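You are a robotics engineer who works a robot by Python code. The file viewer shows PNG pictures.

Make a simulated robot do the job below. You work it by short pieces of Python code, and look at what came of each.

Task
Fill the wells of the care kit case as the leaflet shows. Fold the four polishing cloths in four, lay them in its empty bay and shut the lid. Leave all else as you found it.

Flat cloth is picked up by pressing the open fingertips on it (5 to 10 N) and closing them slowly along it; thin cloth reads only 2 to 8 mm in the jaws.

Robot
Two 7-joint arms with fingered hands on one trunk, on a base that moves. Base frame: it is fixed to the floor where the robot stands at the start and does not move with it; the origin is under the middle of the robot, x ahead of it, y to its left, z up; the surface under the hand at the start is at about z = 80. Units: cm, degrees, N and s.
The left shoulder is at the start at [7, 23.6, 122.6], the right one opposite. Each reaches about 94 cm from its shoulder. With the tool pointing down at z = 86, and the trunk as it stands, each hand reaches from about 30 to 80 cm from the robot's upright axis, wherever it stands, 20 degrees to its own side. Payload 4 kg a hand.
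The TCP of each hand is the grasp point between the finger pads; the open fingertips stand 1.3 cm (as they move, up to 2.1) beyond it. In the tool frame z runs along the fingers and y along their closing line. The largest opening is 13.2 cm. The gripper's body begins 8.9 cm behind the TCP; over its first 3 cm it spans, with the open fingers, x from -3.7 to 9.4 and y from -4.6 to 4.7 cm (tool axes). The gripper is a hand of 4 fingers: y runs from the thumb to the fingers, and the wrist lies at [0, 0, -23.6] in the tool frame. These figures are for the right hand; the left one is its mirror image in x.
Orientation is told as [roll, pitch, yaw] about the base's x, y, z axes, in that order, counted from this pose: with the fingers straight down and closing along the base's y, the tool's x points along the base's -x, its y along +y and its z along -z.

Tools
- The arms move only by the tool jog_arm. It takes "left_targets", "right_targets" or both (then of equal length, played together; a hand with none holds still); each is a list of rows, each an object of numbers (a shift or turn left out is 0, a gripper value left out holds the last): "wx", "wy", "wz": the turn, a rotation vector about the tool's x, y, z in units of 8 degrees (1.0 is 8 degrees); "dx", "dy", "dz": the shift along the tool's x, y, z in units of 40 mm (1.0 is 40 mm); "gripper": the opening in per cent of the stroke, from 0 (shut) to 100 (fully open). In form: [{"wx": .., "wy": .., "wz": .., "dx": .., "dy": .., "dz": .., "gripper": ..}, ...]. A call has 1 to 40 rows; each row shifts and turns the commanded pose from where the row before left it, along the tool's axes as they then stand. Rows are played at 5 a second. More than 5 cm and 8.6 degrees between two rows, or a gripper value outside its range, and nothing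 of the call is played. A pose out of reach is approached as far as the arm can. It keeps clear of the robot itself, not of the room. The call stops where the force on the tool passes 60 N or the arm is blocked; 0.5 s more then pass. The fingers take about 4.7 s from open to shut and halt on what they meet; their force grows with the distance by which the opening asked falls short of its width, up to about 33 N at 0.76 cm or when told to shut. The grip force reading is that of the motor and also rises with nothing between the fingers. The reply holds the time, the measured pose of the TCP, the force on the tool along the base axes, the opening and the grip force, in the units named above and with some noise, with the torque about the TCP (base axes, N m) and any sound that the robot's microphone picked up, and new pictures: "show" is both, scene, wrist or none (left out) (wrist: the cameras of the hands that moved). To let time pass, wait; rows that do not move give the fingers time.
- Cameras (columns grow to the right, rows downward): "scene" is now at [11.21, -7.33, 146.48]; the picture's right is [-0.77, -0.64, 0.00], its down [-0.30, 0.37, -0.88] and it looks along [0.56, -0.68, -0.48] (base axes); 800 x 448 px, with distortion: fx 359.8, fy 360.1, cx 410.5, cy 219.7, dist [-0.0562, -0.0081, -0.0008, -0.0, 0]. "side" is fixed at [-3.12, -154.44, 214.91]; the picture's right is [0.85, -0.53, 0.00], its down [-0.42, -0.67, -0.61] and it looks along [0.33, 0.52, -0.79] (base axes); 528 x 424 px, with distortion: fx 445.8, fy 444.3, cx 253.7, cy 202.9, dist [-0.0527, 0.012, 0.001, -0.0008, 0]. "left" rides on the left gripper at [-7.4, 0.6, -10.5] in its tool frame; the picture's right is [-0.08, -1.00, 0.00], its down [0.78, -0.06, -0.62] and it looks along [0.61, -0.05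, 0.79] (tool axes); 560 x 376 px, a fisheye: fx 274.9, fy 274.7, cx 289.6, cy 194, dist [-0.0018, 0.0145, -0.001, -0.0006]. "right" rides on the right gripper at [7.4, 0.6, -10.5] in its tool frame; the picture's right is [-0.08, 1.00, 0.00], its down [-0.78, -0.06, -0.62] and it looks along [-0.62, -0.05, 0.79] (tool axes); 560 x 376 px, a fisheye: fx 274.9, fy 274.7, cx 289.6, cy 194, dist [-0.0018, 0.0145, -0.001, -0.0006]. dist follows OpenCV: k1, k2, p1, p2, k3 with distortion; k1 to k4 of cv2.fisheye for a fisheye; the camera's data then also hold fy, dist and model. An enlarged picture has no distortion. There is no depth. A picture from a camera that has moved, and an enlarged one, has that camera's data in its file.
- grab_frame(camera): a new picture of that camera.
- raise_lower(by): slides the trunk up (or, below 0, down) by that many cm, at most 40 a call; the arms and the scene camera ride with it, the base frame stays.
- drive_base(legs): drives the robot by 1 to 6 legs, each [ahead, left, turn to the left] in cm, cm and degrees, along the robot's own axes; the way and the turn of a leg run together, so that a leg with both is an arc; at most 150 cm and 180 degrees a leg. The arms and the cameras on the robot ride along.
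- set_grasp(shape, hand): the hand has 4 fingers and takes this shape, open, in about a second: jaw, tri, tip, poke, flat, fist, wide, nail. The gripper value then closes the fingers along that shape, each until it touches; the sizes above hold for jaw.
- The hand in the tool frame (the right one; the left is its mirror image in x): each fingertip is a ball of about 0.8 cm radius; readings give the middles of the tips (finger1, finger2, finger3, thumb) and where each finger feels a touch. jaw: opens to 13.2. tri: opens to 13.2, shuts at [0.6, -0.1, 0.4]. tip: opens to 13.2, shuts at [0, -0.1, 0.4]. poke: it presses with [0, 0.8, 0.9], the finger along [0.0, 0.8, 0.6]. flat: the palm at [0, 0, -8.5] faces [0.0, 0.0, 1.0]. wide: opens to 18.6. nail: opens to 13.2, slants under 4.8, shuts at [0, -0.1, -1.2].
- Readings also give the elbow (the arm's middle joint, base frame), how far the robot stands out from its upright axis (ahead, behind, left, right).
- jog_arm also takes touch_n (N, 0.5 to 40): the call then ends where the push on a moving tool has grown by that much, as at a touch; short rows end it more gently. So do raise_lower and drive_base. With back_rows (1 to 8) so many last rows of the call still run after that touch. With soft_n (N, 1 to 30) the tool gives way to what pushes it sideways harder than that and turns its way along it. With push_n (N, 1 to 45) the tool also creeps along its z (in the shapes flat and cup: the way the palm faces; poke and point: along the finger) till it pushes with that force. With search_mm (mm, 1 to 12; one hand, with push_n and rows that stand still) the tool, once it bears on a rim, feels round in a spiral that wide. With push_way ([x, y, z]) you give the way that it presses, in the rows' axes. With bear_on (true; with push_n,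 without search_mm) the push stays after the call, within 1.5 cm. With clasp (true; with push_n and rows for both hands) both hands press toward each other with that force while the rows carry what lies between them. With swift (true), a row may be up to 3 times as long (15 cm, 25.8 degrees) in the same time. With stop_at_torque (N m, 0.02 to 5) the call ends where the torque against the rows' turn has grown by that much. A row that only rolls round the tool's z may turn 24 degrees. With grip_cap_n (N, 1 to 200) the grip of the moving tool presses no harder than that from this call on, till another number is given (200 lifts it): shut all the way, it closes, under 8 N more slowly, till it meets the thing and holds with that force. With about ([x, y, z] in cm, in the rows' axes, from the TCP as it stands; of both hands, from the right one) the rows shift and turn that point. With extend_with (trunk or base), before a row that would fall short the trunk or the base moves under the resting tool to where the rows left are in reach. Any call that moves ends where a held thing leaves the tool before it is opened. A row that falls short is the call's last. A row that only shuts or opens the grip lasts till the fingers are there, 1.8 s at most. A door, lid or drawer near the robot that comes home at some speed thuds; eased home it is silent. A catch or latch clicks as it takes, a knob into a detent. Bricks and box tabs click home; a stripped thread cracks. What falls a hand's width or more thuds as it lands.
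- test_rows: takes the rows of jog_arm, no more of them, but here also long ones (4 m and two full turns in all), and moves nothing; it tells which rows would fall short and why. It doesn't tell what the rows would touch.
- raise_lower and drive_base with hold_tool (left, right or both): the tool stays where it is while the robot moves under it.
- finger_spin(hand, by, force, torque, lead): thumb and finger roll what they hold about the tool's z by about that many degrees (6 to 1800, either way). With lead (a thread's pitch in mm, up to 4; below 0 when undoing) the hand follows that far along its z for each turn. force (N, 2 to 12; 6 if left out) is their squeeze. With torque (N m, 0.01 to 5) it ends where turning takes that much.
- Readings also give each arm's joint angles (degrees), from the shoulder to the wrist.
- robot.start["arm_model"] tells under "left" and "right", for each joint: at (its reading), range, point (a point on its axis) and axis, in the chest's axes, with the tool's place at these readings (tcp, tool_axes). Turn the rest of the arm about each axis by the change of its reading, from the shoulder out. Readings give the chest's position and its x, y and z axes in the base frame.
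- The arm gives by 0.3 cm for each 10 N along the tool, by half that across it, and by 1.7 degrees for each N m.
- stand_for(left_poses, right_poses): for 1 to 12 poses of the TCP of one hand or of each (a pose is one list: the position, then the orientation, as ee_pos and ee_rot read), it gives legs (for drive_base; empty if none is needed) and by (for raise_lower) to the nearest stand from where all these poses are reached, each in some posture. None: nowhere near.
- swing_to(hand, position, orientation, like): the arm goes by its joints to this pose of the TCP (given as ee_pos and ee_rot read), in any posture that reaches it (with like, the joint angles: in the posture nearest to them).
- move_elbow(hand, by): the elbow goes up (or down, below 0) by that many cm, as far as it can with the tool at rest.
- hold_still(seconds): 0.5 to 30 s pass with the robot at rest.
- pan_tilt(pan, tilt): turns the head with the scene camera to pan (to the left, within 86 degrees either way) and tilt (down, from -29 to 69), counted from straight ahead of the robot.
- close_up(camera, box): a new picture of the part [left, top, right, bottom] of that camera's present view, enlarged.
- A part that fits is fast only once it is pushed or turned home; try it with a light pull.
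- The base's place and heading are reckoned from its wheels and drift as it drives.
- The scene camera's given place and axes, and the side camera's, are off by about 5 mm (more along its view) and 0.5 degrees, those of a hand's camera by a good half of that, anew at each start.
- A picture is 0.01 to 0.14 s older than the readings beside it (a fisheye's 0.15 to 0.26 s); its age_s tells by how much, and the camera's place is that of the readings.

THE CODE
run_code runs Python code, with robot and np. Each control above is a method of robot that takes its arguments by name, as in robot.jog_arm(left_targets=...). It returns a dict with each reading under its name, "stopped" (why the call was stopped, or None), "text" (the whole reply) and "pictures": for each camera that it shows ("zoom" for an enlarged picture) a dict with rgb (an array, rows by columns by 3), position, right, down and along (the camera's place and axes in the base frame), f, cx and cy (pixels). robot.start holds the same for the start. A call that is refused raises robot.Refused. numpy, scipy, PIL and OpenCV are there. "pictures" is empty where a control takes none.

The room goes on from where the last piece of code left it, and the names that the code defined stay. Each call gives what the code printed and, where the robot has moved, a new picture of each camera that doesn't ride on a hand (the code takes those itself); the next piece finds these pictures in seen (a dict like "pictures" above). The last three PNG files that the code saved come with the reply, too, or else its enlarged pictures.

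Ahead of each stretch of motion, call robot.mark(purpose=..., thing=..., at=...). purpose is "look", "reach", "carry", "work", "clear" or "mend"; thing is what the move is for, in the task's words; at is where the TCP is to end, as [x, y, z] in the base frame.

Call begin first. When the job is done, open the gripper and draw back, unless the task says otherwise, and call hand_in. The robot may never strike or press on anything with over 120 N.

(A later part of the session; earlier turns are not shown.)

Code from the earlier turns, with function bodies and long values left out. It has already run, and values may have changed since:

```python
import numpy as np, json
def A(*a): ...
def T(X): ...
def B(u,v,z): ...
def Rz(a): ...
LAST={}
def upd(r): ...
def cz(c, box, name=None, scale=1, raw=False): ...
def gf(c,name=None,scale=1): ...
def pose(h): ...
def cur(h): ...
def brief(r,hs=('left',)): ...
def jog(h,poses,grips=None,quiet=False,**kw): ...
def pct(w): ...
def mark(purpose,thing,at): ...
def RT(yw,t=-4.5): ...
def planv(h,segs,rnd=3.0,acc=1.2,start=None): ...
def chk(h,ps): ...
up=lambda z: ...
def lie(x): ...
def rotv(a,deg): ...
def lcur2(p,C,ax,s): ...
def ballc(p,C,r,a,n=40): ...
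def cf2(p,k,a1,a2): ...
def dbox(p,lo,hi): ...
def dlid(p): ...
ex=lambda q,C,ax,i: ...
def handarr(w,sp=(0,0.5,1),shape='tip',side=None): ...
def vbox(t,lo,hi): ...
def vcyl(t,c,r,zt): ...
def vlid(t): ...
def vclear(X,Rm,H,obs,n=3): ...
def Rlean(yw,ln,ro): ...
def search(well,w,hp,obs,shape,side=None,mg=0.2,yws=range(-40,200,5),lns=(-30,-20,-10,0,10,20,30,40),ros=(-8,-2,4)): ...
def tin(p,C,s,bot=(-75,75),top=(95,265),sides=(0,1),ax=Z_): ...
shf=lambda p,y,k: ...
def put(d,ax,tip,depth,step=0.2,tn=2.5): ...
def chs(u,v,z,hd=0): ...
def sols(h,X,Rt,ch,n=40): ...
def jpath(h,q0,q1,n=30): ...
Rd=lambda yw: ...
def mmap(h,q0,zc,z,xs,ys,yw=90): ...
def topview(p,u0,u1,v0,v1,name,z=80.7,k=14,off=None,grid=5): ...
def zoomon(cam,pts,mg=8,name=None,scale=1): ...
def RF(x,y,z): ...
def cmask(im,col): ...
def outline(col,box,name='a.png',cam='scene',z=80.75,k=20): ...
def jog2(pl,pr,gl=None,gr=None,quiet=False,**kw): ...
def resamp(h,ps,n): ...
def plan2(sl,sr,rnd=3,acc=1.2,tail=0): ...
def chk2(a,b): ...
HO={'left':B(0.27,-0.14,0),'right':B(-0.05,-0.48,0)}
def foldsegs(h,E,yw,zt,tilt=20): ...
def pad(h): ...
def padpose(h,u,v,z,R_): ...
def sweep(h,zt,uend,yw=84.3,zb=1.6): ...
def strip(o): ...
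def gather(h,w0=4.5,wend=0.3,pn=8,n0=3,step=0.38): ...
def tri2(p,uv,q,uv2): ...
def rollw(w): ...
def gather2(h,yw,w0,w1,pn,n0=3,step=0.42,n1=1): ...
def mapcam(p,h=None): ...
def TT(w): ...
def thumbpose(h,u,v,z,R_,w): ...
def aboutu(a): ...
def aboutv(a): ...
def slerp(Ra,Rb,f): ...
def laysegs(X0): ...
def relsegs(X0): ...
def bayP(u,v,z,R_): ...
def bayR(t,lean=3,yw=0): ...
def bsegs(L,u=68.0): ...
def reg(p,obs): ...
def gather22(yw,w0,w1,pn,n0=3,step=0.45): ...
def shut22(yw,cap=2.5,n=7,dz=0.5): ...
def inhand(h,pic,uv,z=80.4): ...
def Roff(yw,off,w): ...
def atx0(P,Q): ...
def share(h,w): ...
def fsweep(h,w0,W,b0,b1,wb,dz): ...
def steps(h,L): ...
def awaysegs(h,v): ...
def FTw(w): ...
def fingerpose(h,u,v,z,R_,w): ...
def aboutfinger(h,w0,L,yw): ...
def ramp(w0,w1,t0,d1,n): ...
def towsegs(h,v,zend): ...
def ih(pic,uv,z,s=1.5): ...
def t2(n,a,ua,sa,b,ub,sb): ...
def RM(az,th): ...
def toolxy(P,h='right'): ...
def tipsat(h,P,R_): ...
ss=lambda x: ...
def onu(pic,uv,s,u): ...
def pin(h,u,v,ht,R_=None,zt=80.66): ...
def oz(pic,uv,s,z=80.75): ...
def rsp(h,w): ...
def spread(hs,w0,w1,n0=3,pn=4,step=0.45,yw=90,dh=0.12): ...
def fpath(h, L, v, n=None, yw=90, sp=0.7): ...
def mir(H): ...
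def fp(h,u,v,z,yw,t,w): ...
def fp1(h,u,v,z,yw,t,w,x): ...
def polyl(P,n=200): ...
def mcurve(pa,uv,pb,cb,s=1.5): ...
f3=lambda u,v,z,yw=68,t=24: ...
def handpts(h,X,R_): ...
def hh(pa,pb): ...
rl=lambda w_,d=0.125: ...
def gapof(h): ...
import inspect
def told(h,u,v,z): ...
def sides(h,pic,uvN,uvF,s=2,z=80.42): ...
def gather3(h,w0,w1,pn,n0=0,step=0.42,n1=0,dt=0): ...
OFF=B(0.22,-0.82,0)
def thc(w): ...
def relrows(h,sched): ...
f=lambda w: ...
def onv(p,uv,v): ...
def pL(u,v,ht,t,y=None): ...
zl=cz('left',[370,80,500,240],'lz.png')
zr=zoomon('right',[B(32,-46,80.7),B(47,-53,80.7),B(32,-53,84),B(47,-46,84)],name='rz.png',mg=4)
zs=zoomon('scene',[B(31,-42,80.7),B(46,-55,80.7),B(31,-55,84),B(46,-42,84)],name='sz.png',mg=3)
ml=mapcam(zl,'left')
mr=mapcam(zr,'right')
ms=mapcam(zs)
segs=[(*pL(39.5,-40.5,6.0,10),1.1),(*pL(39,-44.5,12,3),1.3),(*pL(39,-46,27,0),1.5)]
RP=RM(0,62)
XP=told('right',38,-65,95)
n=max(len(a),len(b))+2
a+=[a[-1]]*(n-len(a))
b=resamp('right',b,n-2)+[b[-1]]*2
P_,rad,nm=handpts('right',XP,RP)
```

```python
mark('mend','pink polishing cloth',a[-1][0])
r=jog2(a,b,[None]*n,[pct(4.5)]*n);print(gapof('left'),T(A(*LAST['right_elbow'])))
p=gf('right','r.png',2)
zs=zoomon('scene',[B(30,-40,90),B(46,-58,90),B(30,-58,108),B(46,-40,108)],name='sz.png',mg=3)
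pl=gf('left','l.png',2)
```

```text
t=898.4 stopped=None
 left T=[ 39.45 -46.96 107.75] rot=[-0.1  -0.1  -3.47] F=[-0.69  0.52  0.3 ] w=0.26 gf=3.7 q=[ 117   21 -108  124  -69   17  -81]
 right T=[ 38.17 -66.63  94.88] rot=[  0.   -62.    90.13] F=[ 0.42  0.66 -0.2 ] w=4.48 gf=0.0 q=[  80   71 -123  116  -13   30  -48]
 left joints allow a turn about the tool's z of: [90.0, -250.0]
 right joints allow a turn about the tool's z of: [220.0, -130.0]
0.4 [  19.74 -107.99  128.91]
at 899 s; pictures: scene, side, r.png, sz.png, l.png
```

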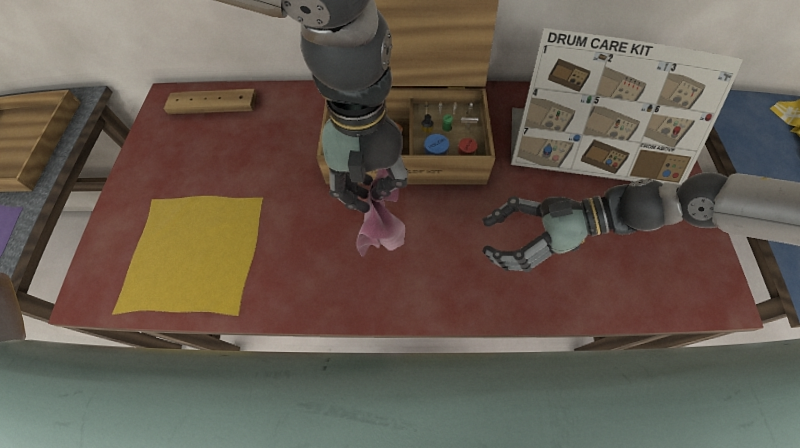

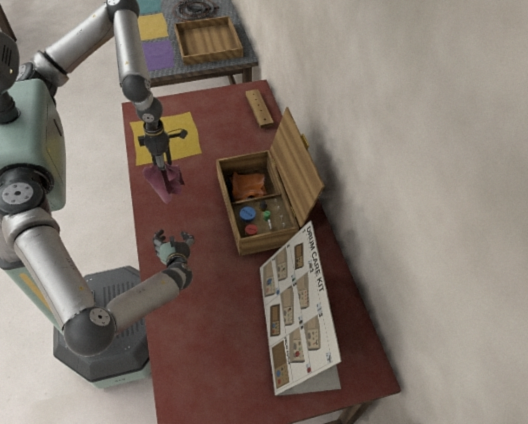

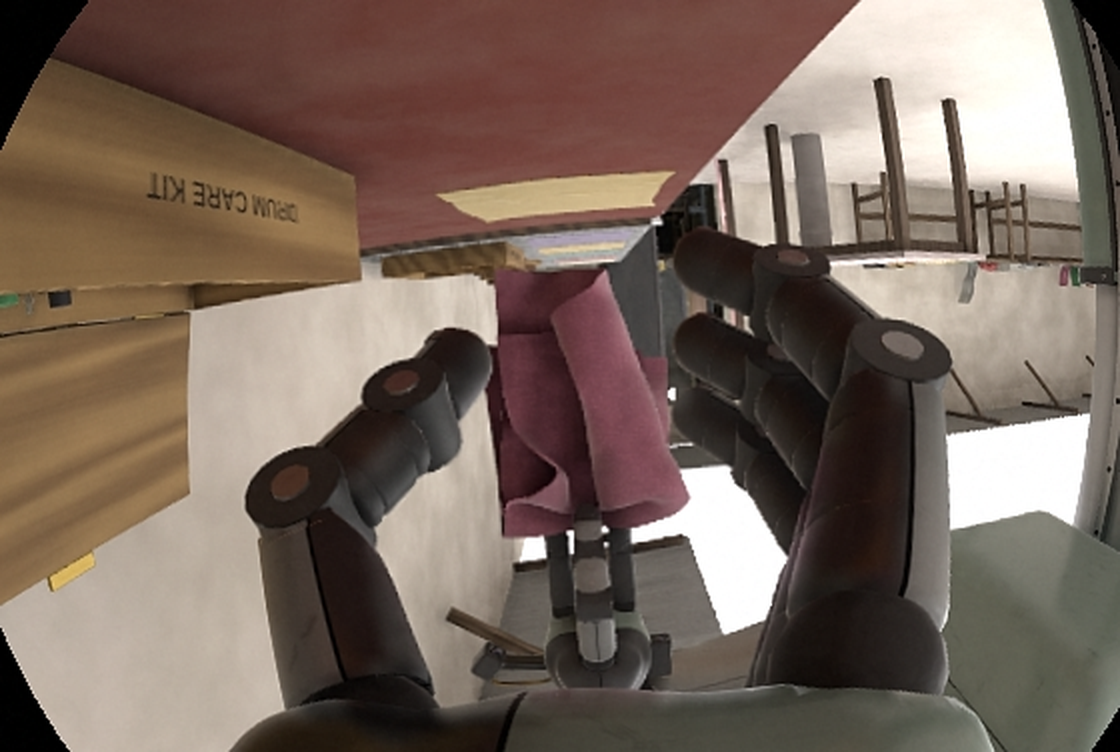

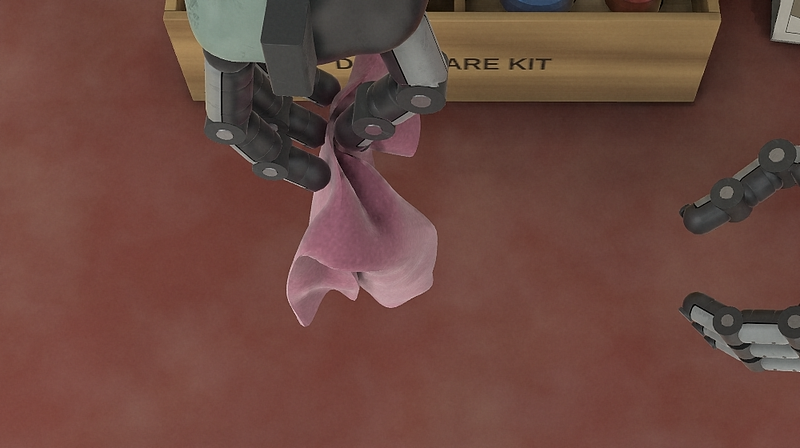

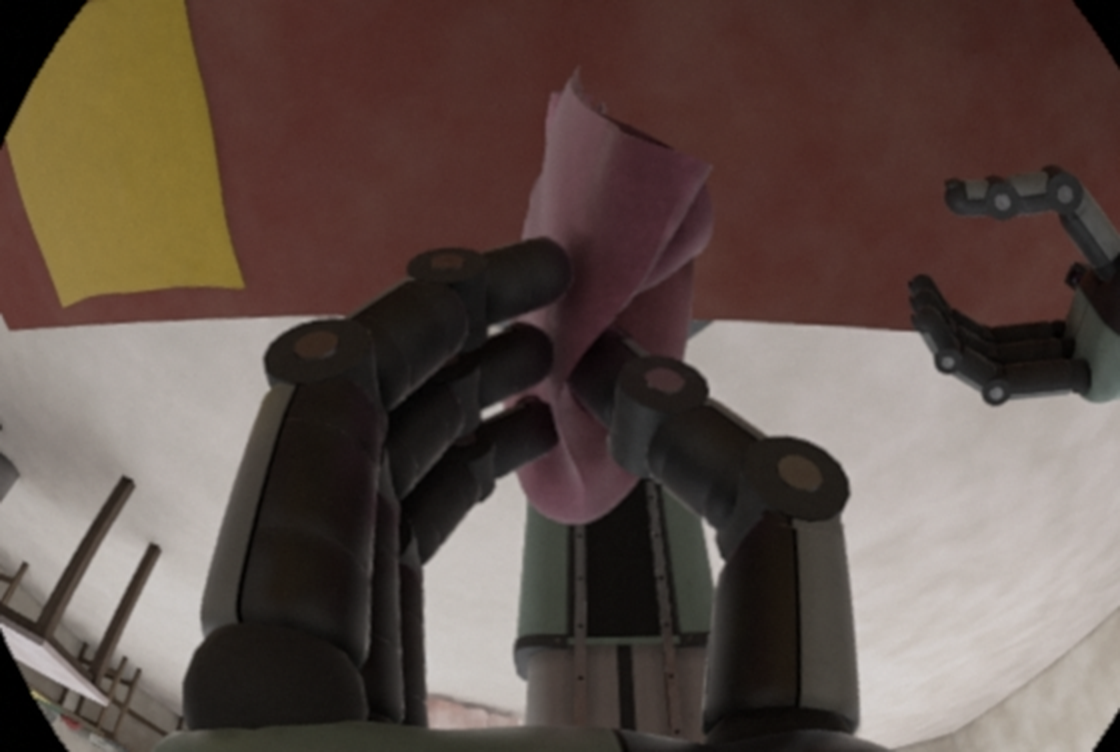

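```python
zr=cz('right',[225,120,365,280],'rz.png')
zd=zoomon('side',[B(32,-42,91),B(46,-52,91),B(32,-52,108),B(46,-42,108)],name='side.png',mg=3)
zs=zoomon('scene',[B(32,-42,92),B(42,-53,92),B(32,-53,105),B(42,-42,105)],name='sz.png',mg=3)
```

```text
at 900 s; pictures: rz.png, side.png, sz.png
```

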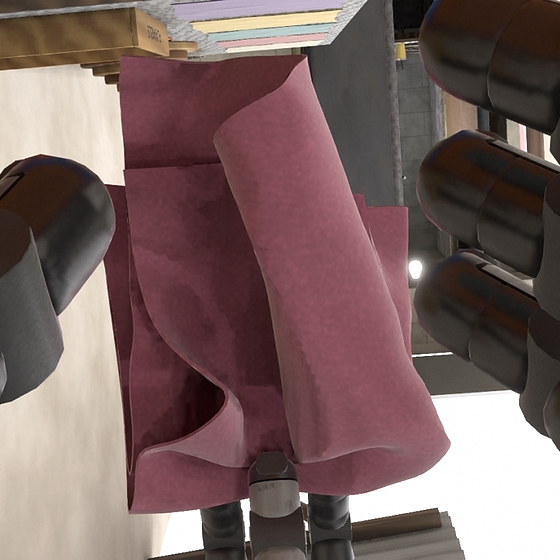

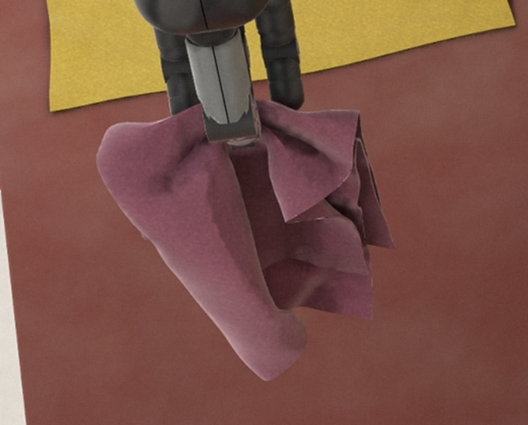

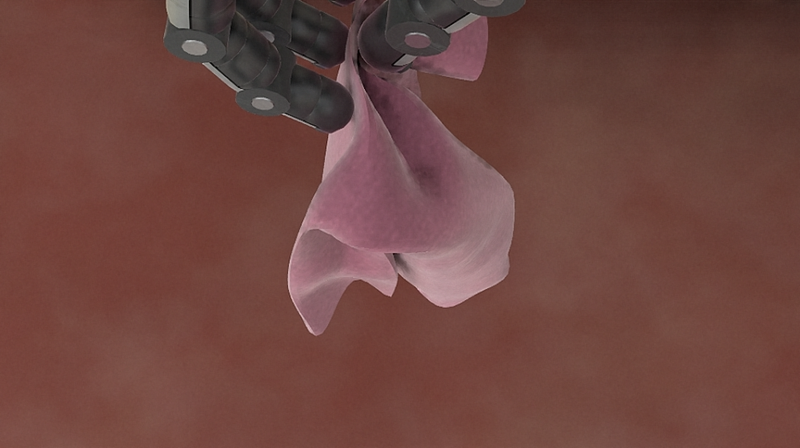

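```python
mr=mapcam(zr,'right');ms=mapcam(zs);md=dict(zd)
Bi=t2('B inner',mr,(120,56),1,md,(372,318),1);t2('B outer',mr,(124,168),1,md,(367,275),1);t2('D',mr,(105,185),1,md,(394,246),1)
t2('wrinkle',mr,(222,388),1,md,(285,221),1)
t2('kink',mr,(305,55),1,md,(265,381),1);t2('kink',mr,(305,55),1,ms,(445,307),1)
for uv in((270,92),(240,112),(215,135)):
    for q in((304,347),(306,325),(290,310),(277,305)): t2('A%s %s'%(uv,q),mr,uv,1,md,q,1)
    for q in((508,272),(513,200),(500,175)): t2('   sc %s'%(q,),mr,uv,1,ms,q,1)
```

```text
B inner [ 43.16 -46.2   91.67] 0.35
B outer [ 43.36 -46.65  95.53] 0.34
D [ 44.35 -45.47  96.17] 0.94
wrinkle [ 40.4  -48.95 103.06] 0.08
kink [ 36.8  -49.47  92.3 ] 1.0
kink [ 36.77 -47.66  92.23] 0.04
A(270, 92) (304, 347) [ 38.   -48.56  93.34] 1.99
A(270, 92) (306, 325) [ 38.03 -47.19  93.33] 2.25
A(270, 92) (290, 310) [ 38.05 -46.07  93.33] 1.59
A(270, 92) (277, 305) [ 38.06 -45.62  93.33] 1.0
   sc (508, 272) [ 37.97 -50.09  93.34] 0.26
   sc (513, 200) [ 37.96 -50.24  93.34] 2.48
   sc (500, 175) [ 37.97 -49.73  93.34] 3.42
A(240, 112) (304, 347) [ 39.   -49.02  93.89] 1.01
A(240, 112) (306, 325) [ 39.07 -47.66  93.91] 1.23
A(240, 112) (290, 310) [ 39.13 -46.61  93.92] 0.53
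A(240, 112) (277, 305) [ 39.15 -46.21  93.93] 0.07
   sc (508, 272) [ 38.93 -50.17  93.87] 1.36
   sc (513, 200) [ 38.93 -50.21  93.87] 1.38
   sc (500, 175) [ 38.96 -49.66  93.88] 2.3
A(215, 135) (304, 347) [ 39.81 -49.63  94.53] 0.22
A(215, 135) (306, 325) [ 39.92 -48.3   94.58] 0.39
A(215, 135) (290, 310) [ 40.01 -47.31  94.62] 0.32
A(215, 135) (277, 305) [ 40.04 -46.95  94.63] 0.94
   sc (508, 272) [ 39.75 -50.31  94.5 ] 2.38
   sc (513, 200) [ 39.76 -50.25  94.51] 0.35
   sc (500, 175) [ 39.81 -49.68  94.53] 1.25
at 900 s; pictures: none, as the robot has not moved
```

```python
X,Rm=cur('left')
a=planv('left',[(X,RT(87,0),3.2)],acc=0.5);RP=RM(0,75);XP=told('right',36.5,-62,98)
b=resamp('right',planv('right',[(XP,RP,1.0)],acc=0.4),len(a));a+=[a[-1]]*3;b+=[b[-1]]*3
print(len(a),chk2(a,b),min(hh(x,y)[0] for x,y in zip(a,b)))
mark('mend','pink polishing cloth',XP)
r=jog2(a,b);print(gapof('left'),T(A(*LAST['right_elbow'])))
zr=cz('right',[185,80,405,300],'rz.png')
zd=zoomon('side',[B(32,-40,91),B(46,-55,91),B(32,-55,108),B(46,-40,108)],name='side.png',mg=3)
zs=zoomon('scene',[B(32,-40,92),B(44,-58,92),B(32,-58,105),B(44,-40,105)],name='sz.png',mg=3)
```

```text
25 True 13.63
t=905.2 stopped=None
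 left T=[ 39.49 -47.01 107.75] rot=[ 0.   -0.1  86.83] F=[-0.76  0.07  0.2 ] w=0.26 gf=4.4 q=[ 118   20 -108  124  -69   17   10]
 right T=[ 36.59 -63.59  97.89] rot=[  0.4  -75.    89.73] F=[ 0.99  0.52 -0.3 ] w=4.48 gf=0.1 q=[  73   71 -121  116   -1   37  -46]
 left joints allow a turn about the tool's z of: [190.0, -160.0]
 right joints allow a turn about the tool's z of: [220.0, -130.0]
0.31 [  19.4  -107.89  127.2 ]
at 906 s; pictures: scene, side, rz.png, side.png, sz.png
```

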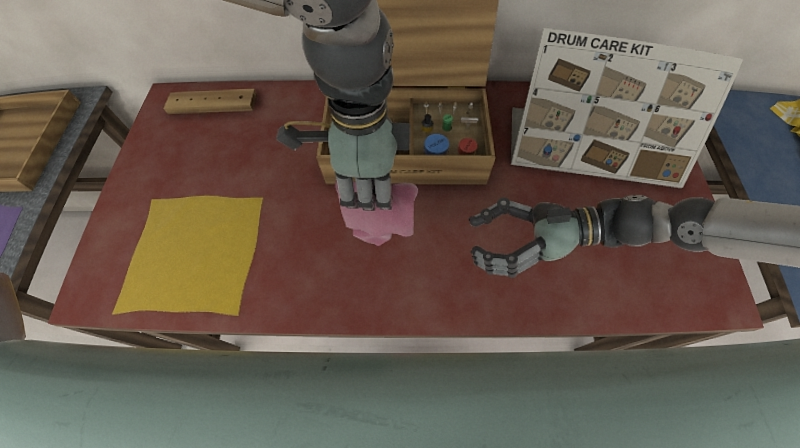

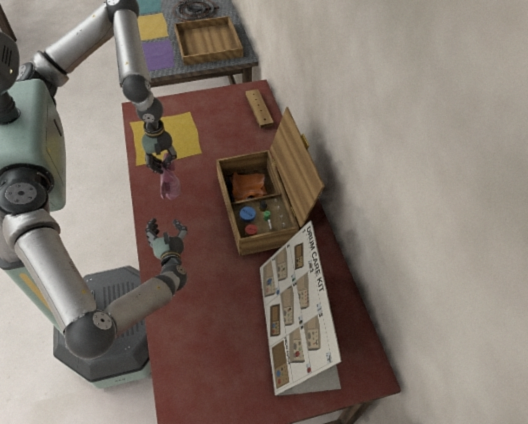

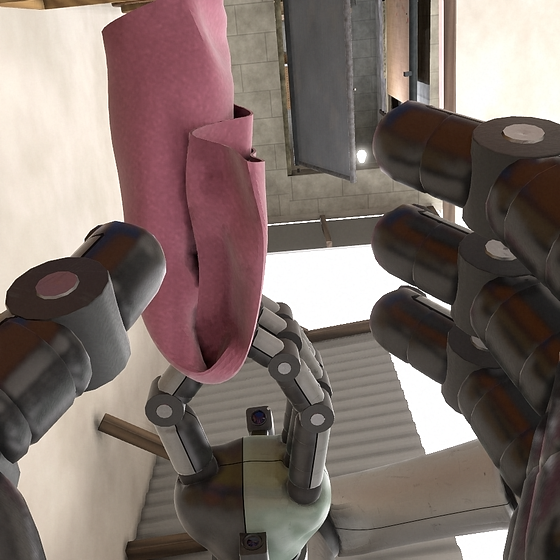

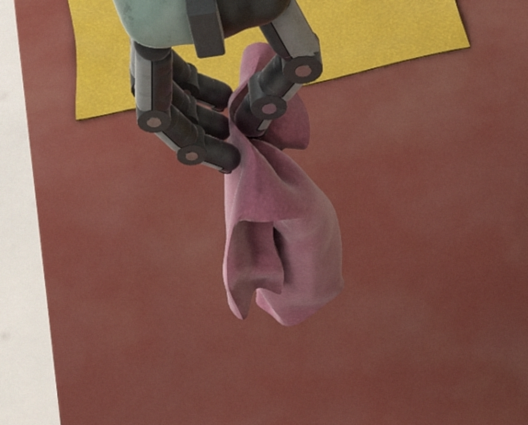

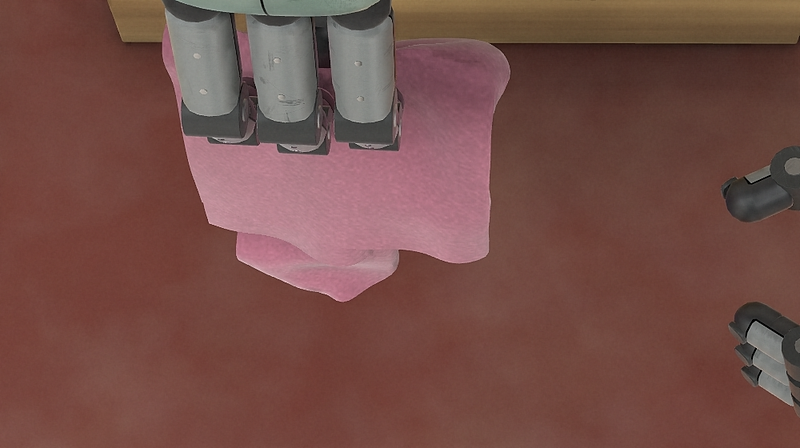

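```python
mr=mapcam(zr,'right');ms=mapcam(zs);md=dict(zd)
t2('near ridge',mr,(262,160),1,md,(243,320),1);t2('near ridge',mr,(262,160),1,ms,(486,256),1);t2('near ridge',mr,(248,160),1,ms,(486,256),1);t2('near ridge',mr,(248,160),1,md,(243,320),1)
t2('far ridge',mr,(190,132),1,md,(279,292),1);t2('valley',mr,(226,147),1,md,(257,285),1)
t2('nose',mr,(213,380),1,ms,(508,70),1);t2('nose',mr,(213,378),1,md,(262,220),1)
t2('kink',mr,(105,28),1,md,(341,285),1);t2('kink2',mr,(160,0),1,md,(286,326),1)
print(T(pose('right')[0]-OFF-HO['right']),T(np.array(mr['position'])))
```

```text
near ridge [ 36.58 -51.84  98.01] 0.94
near ridge [ 36.59 -51.68  98.04] 0.4
near ridge [ 37.1  -51.73  97.98] 0.04
near ridge [ 37.1  -51.84  97.96] 0.42
far ridge [ 39.42 -49.58  97.09] 0.3
valley [ 38.08 -49.37  97.84] 0.53
nose [ 39.46 -52.27 106.94] 0.47
nose [ 39.42 -52.48 106.71] 0.43
kink [ 42.87 -46.42  92.97] 0.33
kink2 [ 40.07 -48.36  92.21] 0.49
[ 36.42 -62.29  97.89] [ 35.78 -74.73  93.51]
at 906 s; pictures: none, as the robot has not moved
```

```python
X,Rm=cur('left');X2=X+up(2)
a=planv('left',[(X+up(1),RT(0,0),4.0),(X2,RT(-85,0),4.0)],acc=0.5,rnd=1);RP=RM(0,80);XP=told('right',39,-60,95.5)
b=resamp('right',planv('right',[(XP,RP,1.0)],acc=0.4),len(a));a+=[a[-1]]*4;b+=[b[-1]]*4
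ok=chk2(a,b);print(len(a),ok,min(hh(x,y)[0] for x,y in zip(a,b)))
P_,rad,nm=handpts('right',XP,RP);print((P_[:,2]-rad).min())
if ok and len(a)<=40:
    mark('mend','pink polishing cloth',XP)
    r=jog2(a,b);print(gapof('left'),T(A(*LAST['right_elbow'])))
    zr=cz('right',[175,80,395,300],'rz.png')
    zd=zoomon('side',[B(32,-40,91),B(46,-55,91),B(32,-55,110),B(46,-40,110)],name='side.png',mg=3)
    zs=zoomon('scene',[B(32,-40,92),B(44,-58,92),B(32,-58,107),B(44,-40,107)],name='sz.png',mg=3)
```

```text
36 True 13.63
87.38117689054951
t=913.2 stopped=None
 left T=[ 39.44 -46.98 109.78] rot=[  0.     0.1  -85.17] F=[-0.44  0.39  0.3 ] w=0.26 gf=4.4 q=[ 130   17 -118  125  -56   23 -160]
 right T=[ 39.01 -61.58  95.43] rot=[  0.4  -79.9   89.83] F=[0.58 0.81 0.3 ] w=4.48 gf=0.0 q=[  67   62 -119  106    8   41  -43]
 left joints allow a turn about the tool's z of: [10.0, -330.0]
 right joints allow a turn about the tool's z of: [230.0, -140.0]
0.31 [  22.95 -105.5   124.11]
at 914 s; pictures: scene, side, rz.png, side.png, sz.png
```

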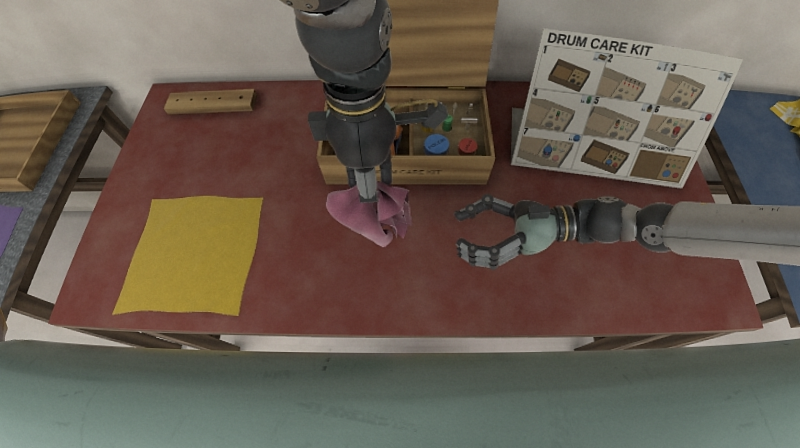

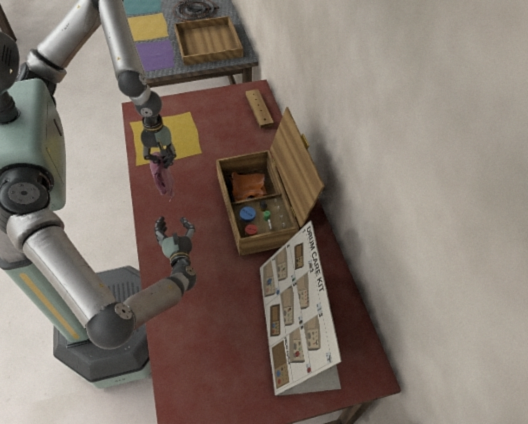

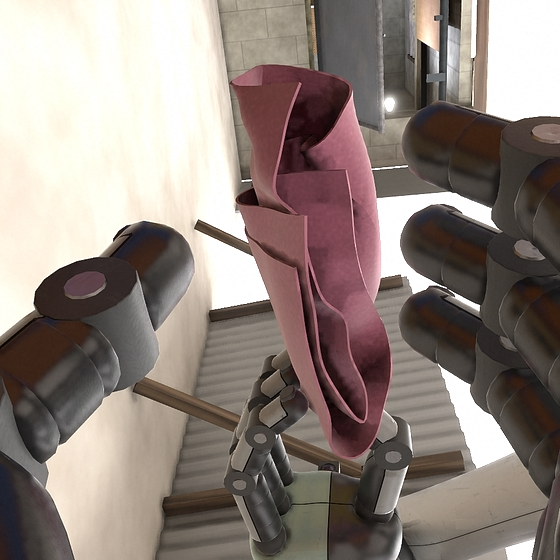

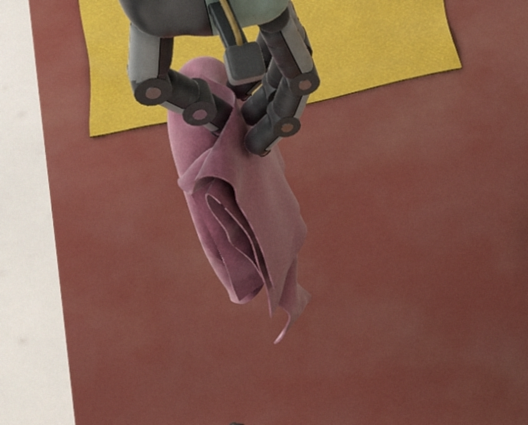

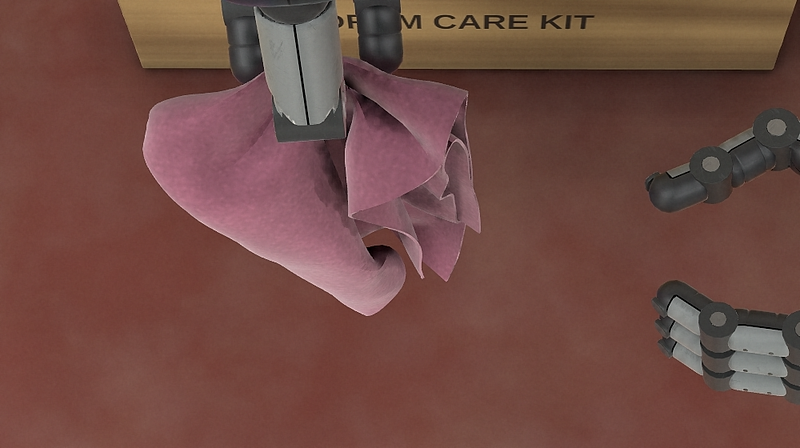

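```python
mr=mapcam(zr,'right');ms=mapcam(zs);md=dict(zd)
Bi=t2('B inner',mr,(300,82),1,md,(276,344),1);Bi2=t2('B inner',mr,(300,82),1,ms,(446,281),1)
t2('end edge',mr,(230,83),1,md,(312,294),1);t2('end edge',mr,(230,83),1,ms,(395,225),1)
t2('free edge',mr,(277,185),1,ms,(466,224),1)
t2('B outer',mr,(346,170),1,ms,(423,279),1);t2('D inner',mr,(305,215),1,ms,(480,233),1);t2('tube',mr,(352,92),1,ms,(368,316),1)
```

```text
B inner [ 38.4  -50.17  93.68] 0.39
B inner [ 38.4  -50.08  93.69] 0.05
end edge [ 41.15 -47.02  93.99] 0.34
end edge [ 41.07 -47.71  93.88] 0.13
free edge [ 39.51 -50.99  96.98] 0.14
B outer [ 36.93 -49.19  97.21] 0.01
D inner [ 38.6  -51.6   97.96] 0.11
tube [ 36.4  -46.71  94.81] 0.12
at 914 s; pictures: none, as the robot has not moved
```

```python
XG=tipsat('right',B(39.45,-49.5,94.8),RP)
ps=planv('right',[(XG-RP[:,2]*4,RP,1.8),(XG,RP,0.8)],rnd=1,acc=0.5);print(len(ps),chk('right',ps),min(hh(cur('left'),x)[0] for x in ps))
mark('mend','pink polishing cloth',XG)
r=jog('right',ps+[ps[-1]],[pct(3.0)]*(len(ps)+1))
zr=cz('right',[205,100,375,270],'rz.png')
zs=zoomon('scene',[B(35,-45,92),B(44,-56,92),B(35,-56,100),B(44,-45,100)],name='sz.png',mg=3)
zd=zoomon('side',[B(34,-44,91),B(45,-55,91),B(34,-55,102),B(45,-44,102)],name='side.png',mg=3)
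```

```text
12 True 11.37
t=916.2 stopped=None
 right T=[ 39.5  -51.5   94.49] rot=[  0.5  -79.9   89.83] F=[ 0.8   0.78 -0.1 ] w=3.07 gf=0.0 q=[  63   50 -116  106   11   29  -41]
 right joints allow a turn about the tool's z of: [230.0, -140.0]
at 917 s; pictures: scene, side, rz.png, sz.png, side.png
```

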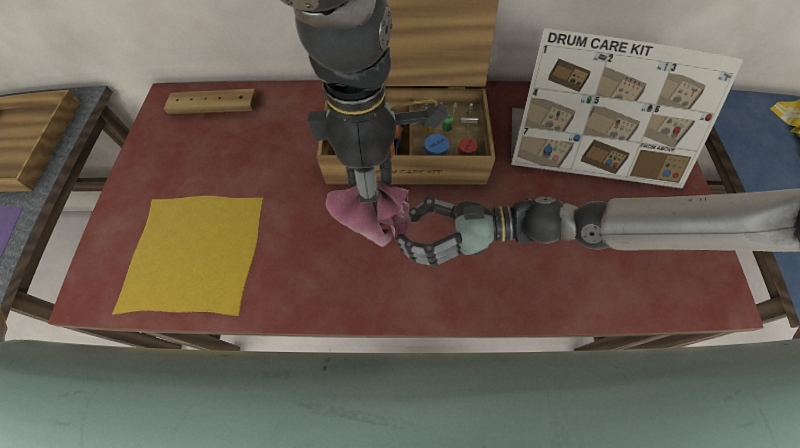

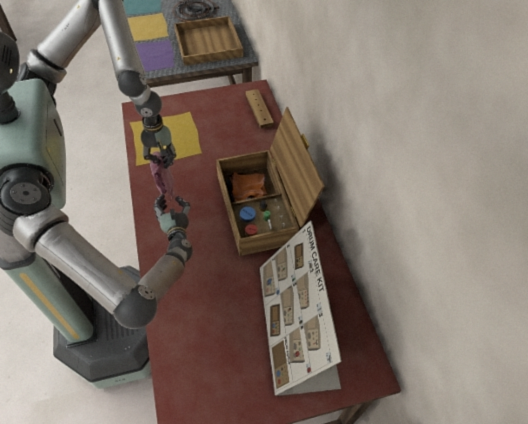

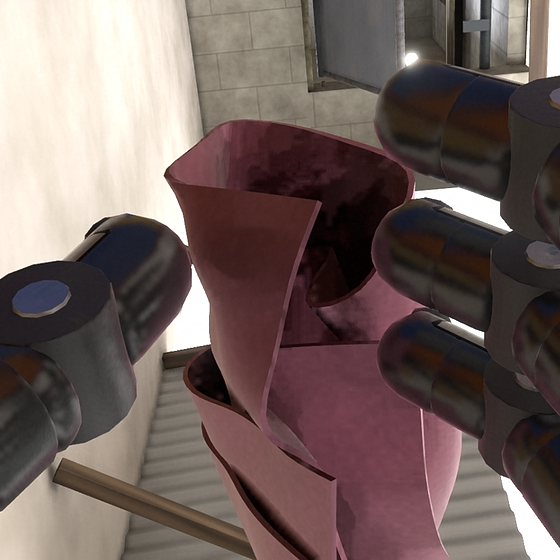

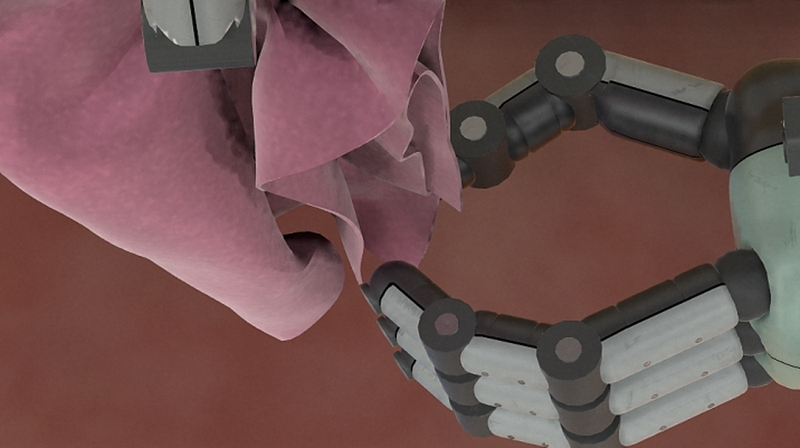

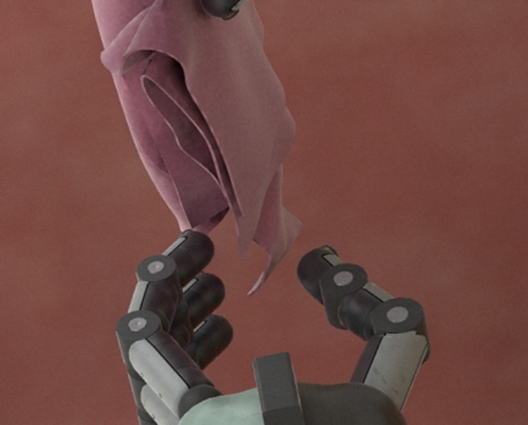

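```python
X,Rm=cur('right')
r=jog('right',[(X,Rm)]*8,[pct(2.4),pct(1.8),pct(1.2),pct(0.6),0,0,0,0],grip_cap_n=5);print(gapof('right'),LAST['right_fingertips'])
zr=cz('right',[205,100,375,270],'rz.png')
zd=zoomon('side',[B(34,-44,91),B(45,-55,91),B(34,-55,102),B(45,-44,102)],name='side.png',mg=3)
```

```text
t=918.8 stopped=stopped in row 3 (right hand): the held thing left the tool; the commanded pose is now the measured one
 right T=[ 39.5  -51.54  94.49] rot=[  0.4  -79.9   89.93] F=[ 0.96  0.62 -0.1 ] w=1.6 gf=4.9 q=[  63   50 -116  106   11   29  -41]
 right joints allow a turn about the tool's z of: [230.0, -140.0]
 stopped in row 3 (right hand): the held thing left the tool; the commanded pose is now the measured one
1.36 [[2.35, 1.78, 0.43], [-0.04, 1.54, 0.44], [-2.28, 1.5, 0.53], [0.04, -1.42, 0.34]]
at 919 s; pictures: scene, side, rz.png, side.png
```

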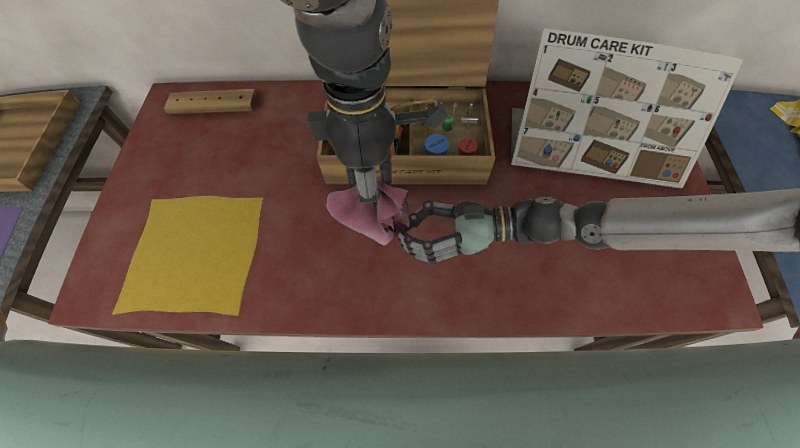

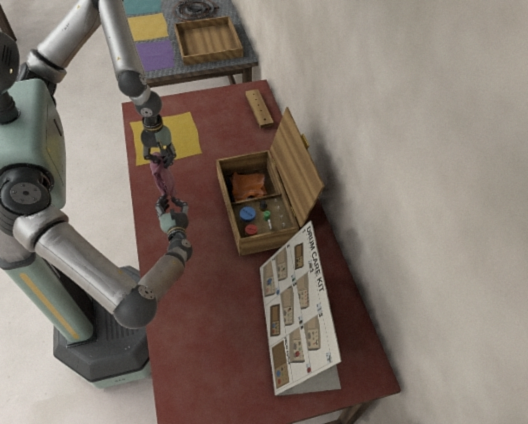

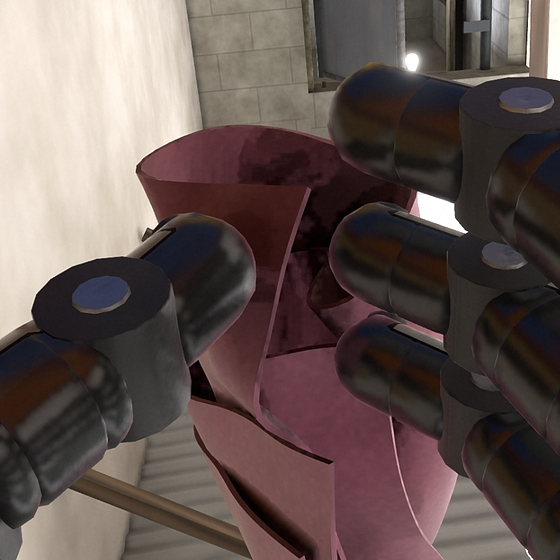

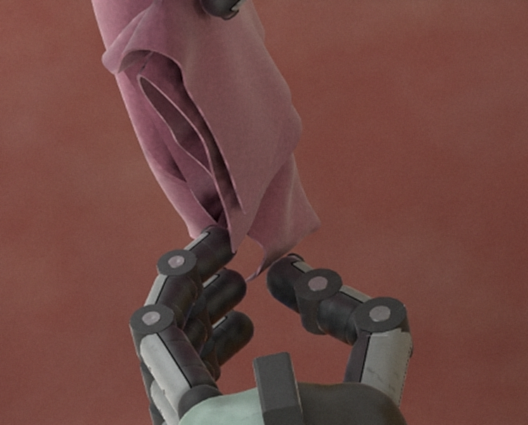

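```python
mr=mapcam(zr,'right');md=dict(zd)
X,Rm=pose('right');Xt=X-OFF-HO['right']+up(.35)
for n,a_,b_ in(('corner',(310,187),(246,281)),('end edge',(137,170),(319,226)),('free edge',(257,410),(262,245))):
    P=t2(n,mr,a_,1,md,b_,1);print('  tool',(Rm.T@(P-Xt)).round(2))
P=t2('thumb',mr,(200,272),1,md,(285,275),1);print('  tool',(Rm.T@(P-Xt)).round(2))
```

```text
corner [ 38.69 -49.25  93.71] 0.2
  tool [0.94 0.64 1.17]
end edge [ 41.87 -47.12  93.85] 0.36
  tool [ 0.43 -2.55  3.22]
free edge [ 39.87 -50.41  97.17] 0.03
  tool [-2.27 -0.54 -0.58]
thumb [ 40.53 -50.12  94.66] 0.02
  tool [ 0.16 -1.2   0.14]
at 919 s; pictures: none, as the robot has not moved
```

```python
RQ=RP@Rz(-30);print(T(RQ[:,1]))
XG=tipsat('right',B(39.5,-49.25,94.65),RQ)-RQ[:,1]*0.3
X,Rm=cur('right');Xb=X-RP[:,2]*0.8
ps=planv('right',[(Xb,RP@Rz(-8),1.0),(XG-RQ[:,2]*1.2,RQ,2.2),(XG,RQ,0.5)],rnd=0.5,acc=0.6);print(len(ps),chk('right',ps))
P_,rad,nm=handpts('right',XG,RQ);print((P_[:,2]-rad).min())
r=jog('right',ps+[ps[-1]]*2,[pct(4.4)]*(len(ps)+2),grip_cap_n=200)
zr=cz('right',[195,90,385,280],'rz.png')
zd=zoomon('side',[B(34,-44,91),B(45,-55,91),B(34,-55,102),B(45,-44,102)],name='side.png',mg=3)
zs=zoomon('scene',[B(35,-45,92),B(44,-56,92),B(35,-56,100),B(44,-45,100)],name='sz.png',mg=3)
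```

```text
[-0.87 -0.09 -0.49]
15 True
86.22283247031885
t=923.1 stopped=None
 right T=[ 39.96 -50.99  94.53] rot=[-70.8  -58.7  163.33] F=[ 0.87  0.9  -0.1 ] w=4.32 gf=0.1 q=[  65   48 -119  105   14   29  -69]
 right joints allow a turn about the tool's z of: [260.0, -110.0]
at 923 s; pictures: scene, side, rz.png, side.png, sz.png
```

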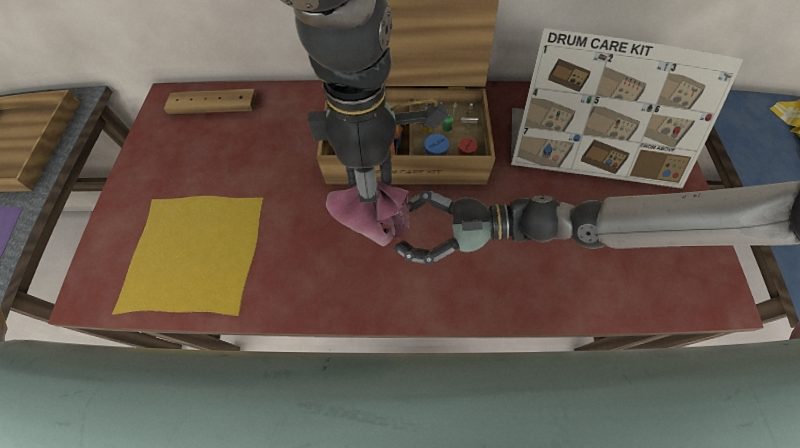

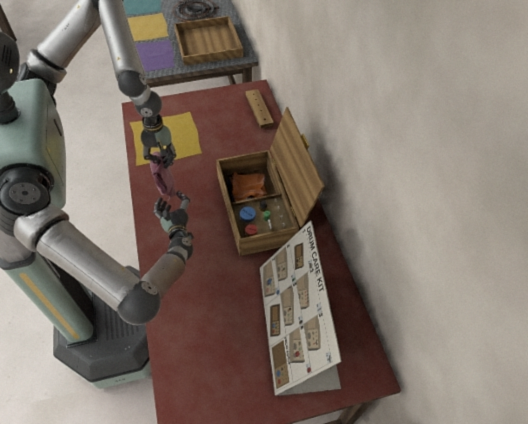

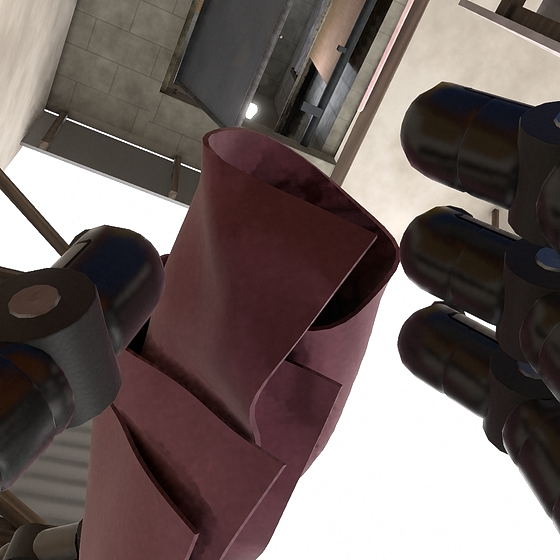

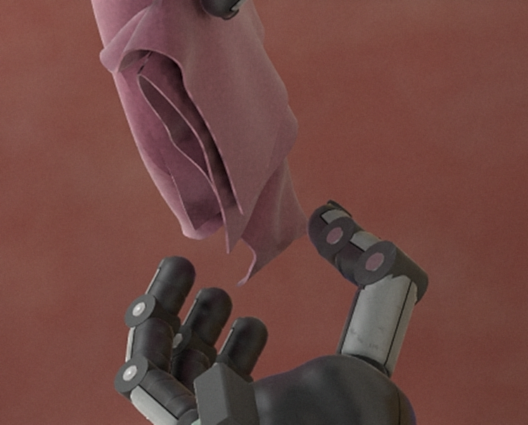

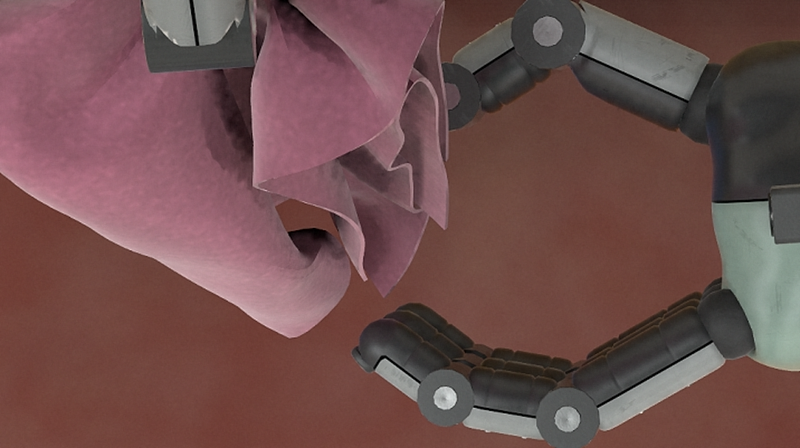

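```python
mr=mapcam(zr,'right');md=dict(zd);ms=mapcam(zs)
X,Rm=pose('right');Xt=X-OFF-HO['right']+up(.35)
def tl(n,a_,pa,b_,pb):
    P=t2(n,a_,pa,1,b_,pb,1);print('  tool',(Rm.T@(P-Xt)).round(2));return P
tl('corner',mr,(377,237),md,(238,286));tl('corner',mr,(377,237),ms,(384,298));tl('end edge',mr,(203,143),md,(306,232));tl('free edge',mr,(252,410),ms,(428,212));tl('free edge',mr,(252,410),md,(255,250))
tl('B outer',mr,(341,386),ms,(364,282));tl('B outer',mr,(341,386),md,(228,254));tl('tube',mr,(398,262),ms,(290,338));tl('tube front',mr,(335,322),ms,(350,262))
tl('mid finger',mr,(442,250),md,(213,306));print(LAST['right_fingertips'])
```

```text
corner [ 38.38 -49.4   93.58] 0.16
  tool [0.37 1.84 0.5 ]
corner [ 38.32 -49.25  93.62] 0.11
  tool [0.27 1.86 0.65]
end edge [ 41.69 -47.34  93.77] 0.04
  tool [ 1.54 -1.3   2.51]
free edge [ 39.36 -50.59  97.15] 0.14
  tool [-2.02 -0.66 -1.28]
free edge [ 39.37 -50.64  97.12] 0.23
  tool [-1.98 -0.66 -1.31]
B outer [ 37.24 -48.82  97.09] 0.14
  tool [-3.28  1.05  0.48]
B outer [ 37.86 -50.15  96.32] 0.67
  tool [-2.13  1.01 -0.7 ]
tube [ 36.57 -46.65  94.79] 0.13
  tool [-1.98  2.58  3.01]
tube front [ 37.91 -48.44  95.91] 0.32
  tool [-2.    1.02  1.05]
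mid finger [ 37.34 -49.84  93.22] 0.04
  tool [0.23 2.95 0.13]
[[2.3, 2.87, 0.46], [0.03, 2.95, 0.43], [-2.27, 3.05, 0.55], [0.0, -3.22, 0.34]]
at 923 s; pictures: none, as the robot has not moved
```

```python
RQ=RM(-30,80);PG=B(39.36,-49.13,94.46);XG=tipsat('right',PG,RQ);XB=XG-RQ[:,2]*5.5
X,Rm=cur('right')
ps=planv('right',[(X-Rm[:,2]*2.5,Rm,1.5),(XB,RQ,3.2)],rnd=1.5,acc=0.7);ok=chk('right',ps+[(XG,RQ)]);print(len(ps),ok)
if ok:
    mark('mend','pink polishing cloth',XG)
    r=jog('right',ps,quiet=True);r=upd(robot.set_grasp(shape='tip',hand='right'));brief(r,('right',));print(LAST['right_fingertips'])
    zr=cz('right',[175,70,405,300],'rz.png')
    zd=zoomon('side',[B(30,-44,91),B(47,-58,91),B(30,-58,102),B(47,-44,102)],name='side.png',mg=3)
    zs=zoomon('scene',[B(35,-45,92),B(44,-56,92),B(35,-56,100),B(44,-45,100)],name='sz.png',mg=3)
```

```text
14 True
t=927.2 stopped=None
 right T=[ 36.61 -55.52  95.11] rot=[ -1.   -80.    60.83] F=[0.8  0.78 0.1 ] w=13.12 gf=0.1 q=[  46   60 -118  124   36    3  -53]
[[2.33, 9.52, -0.58], [0.04, 7.27, 0.58], [-2.3, 9.94, -0.95], [-0.01, -7.34, 0.41]]
at 927 s; pictures: scene, side, rz.png, side.png, sz.png
```

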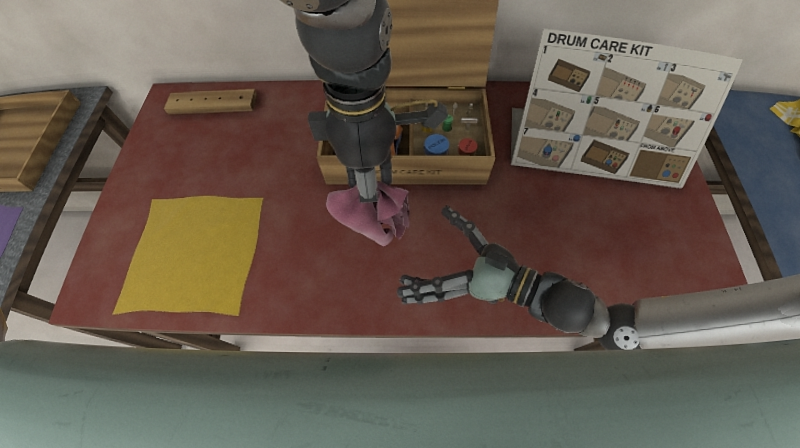

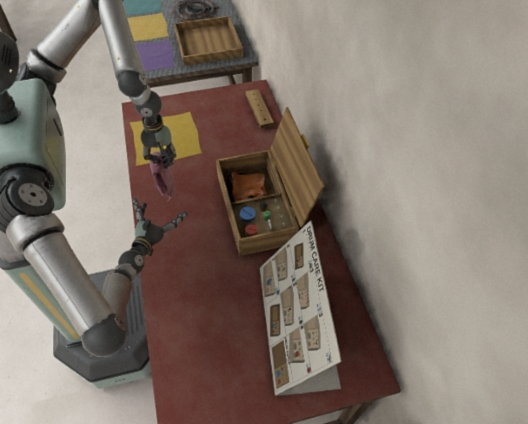

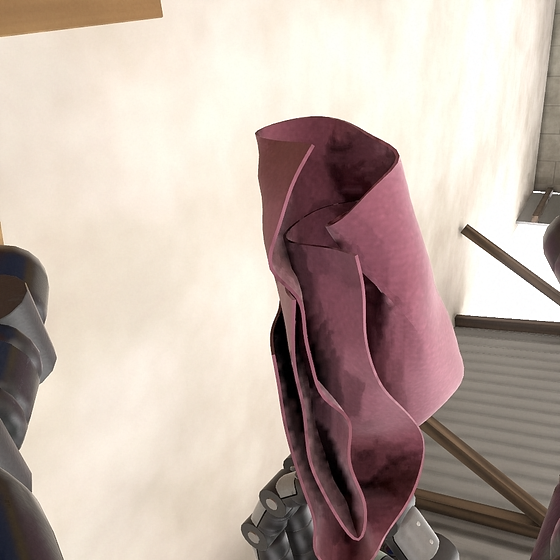

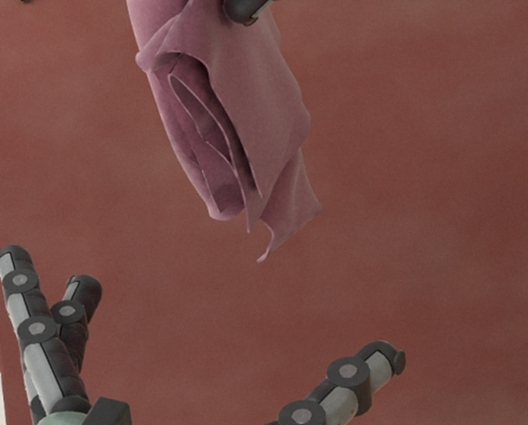

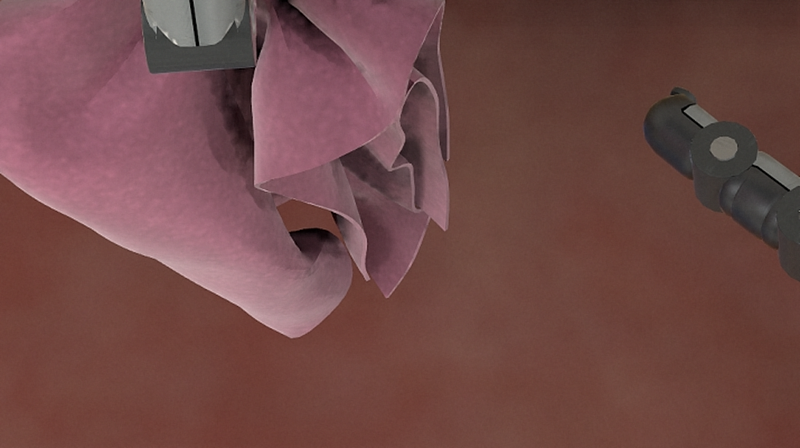

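```python
mr=mapcam(zr,'right');md=dict(zd);ms=mapcam(zs)
X,Rm=pose('right');Xt=X-OFF-HO['right']+up(.35)
C0=tl('corner',mr,(313,145),ms,(387,298));tl('corner',mr,(313,145),md,(260,262));E0=tl('end edge',mr,(256,133),md,(321,207));F0=tl('free edge',mr,(270,262),ms,(431,214))
tl('B outer',mr,(357,255),ms,(367,282));tl('A',mr,(330,226),ms,(345,240));tl('tube',mr,(398,152),ms,(293,338))
un=lambda v:v/np.linalg.norm(v)
PG=C0+1.25*un(E0-C0)+1.1*un(F0-C0);print(T(PG),(Rm.T@(PG-Xt)).round(2))
```

```text
corner [ 38.01 -49.24  93.63] 0.23
  tool [0.91 1.15 5.34]
corner [ 38.08 -49.1   93.67] 0.64
  tool [0.85 1.15 5.48]
end edge [ 41.53 -46.85  93.93] 0.43
  tool [-0.05 -0.7   9.07]
free edge [ 39.06 -50.51  96.95] 0.24
  tool [-2.25 -0.41  4.2 ]
B outer [ 36.9  -48.81  97.11] 0.21
  tool [-2.48  2.31  4.55]
A [ 38.21 -48.02  96.59] 0.47
  tool [-2.2   1.58  5.96]
tube [ 36.39 -46.64  94.41] 0.24
  tool [-0.11  3.85  6.62]
[ 39.35 -48.91  94.7 ] [-0.31  0.15  6.09]
at 927 s; pictures: none, as the robot has not moved
```

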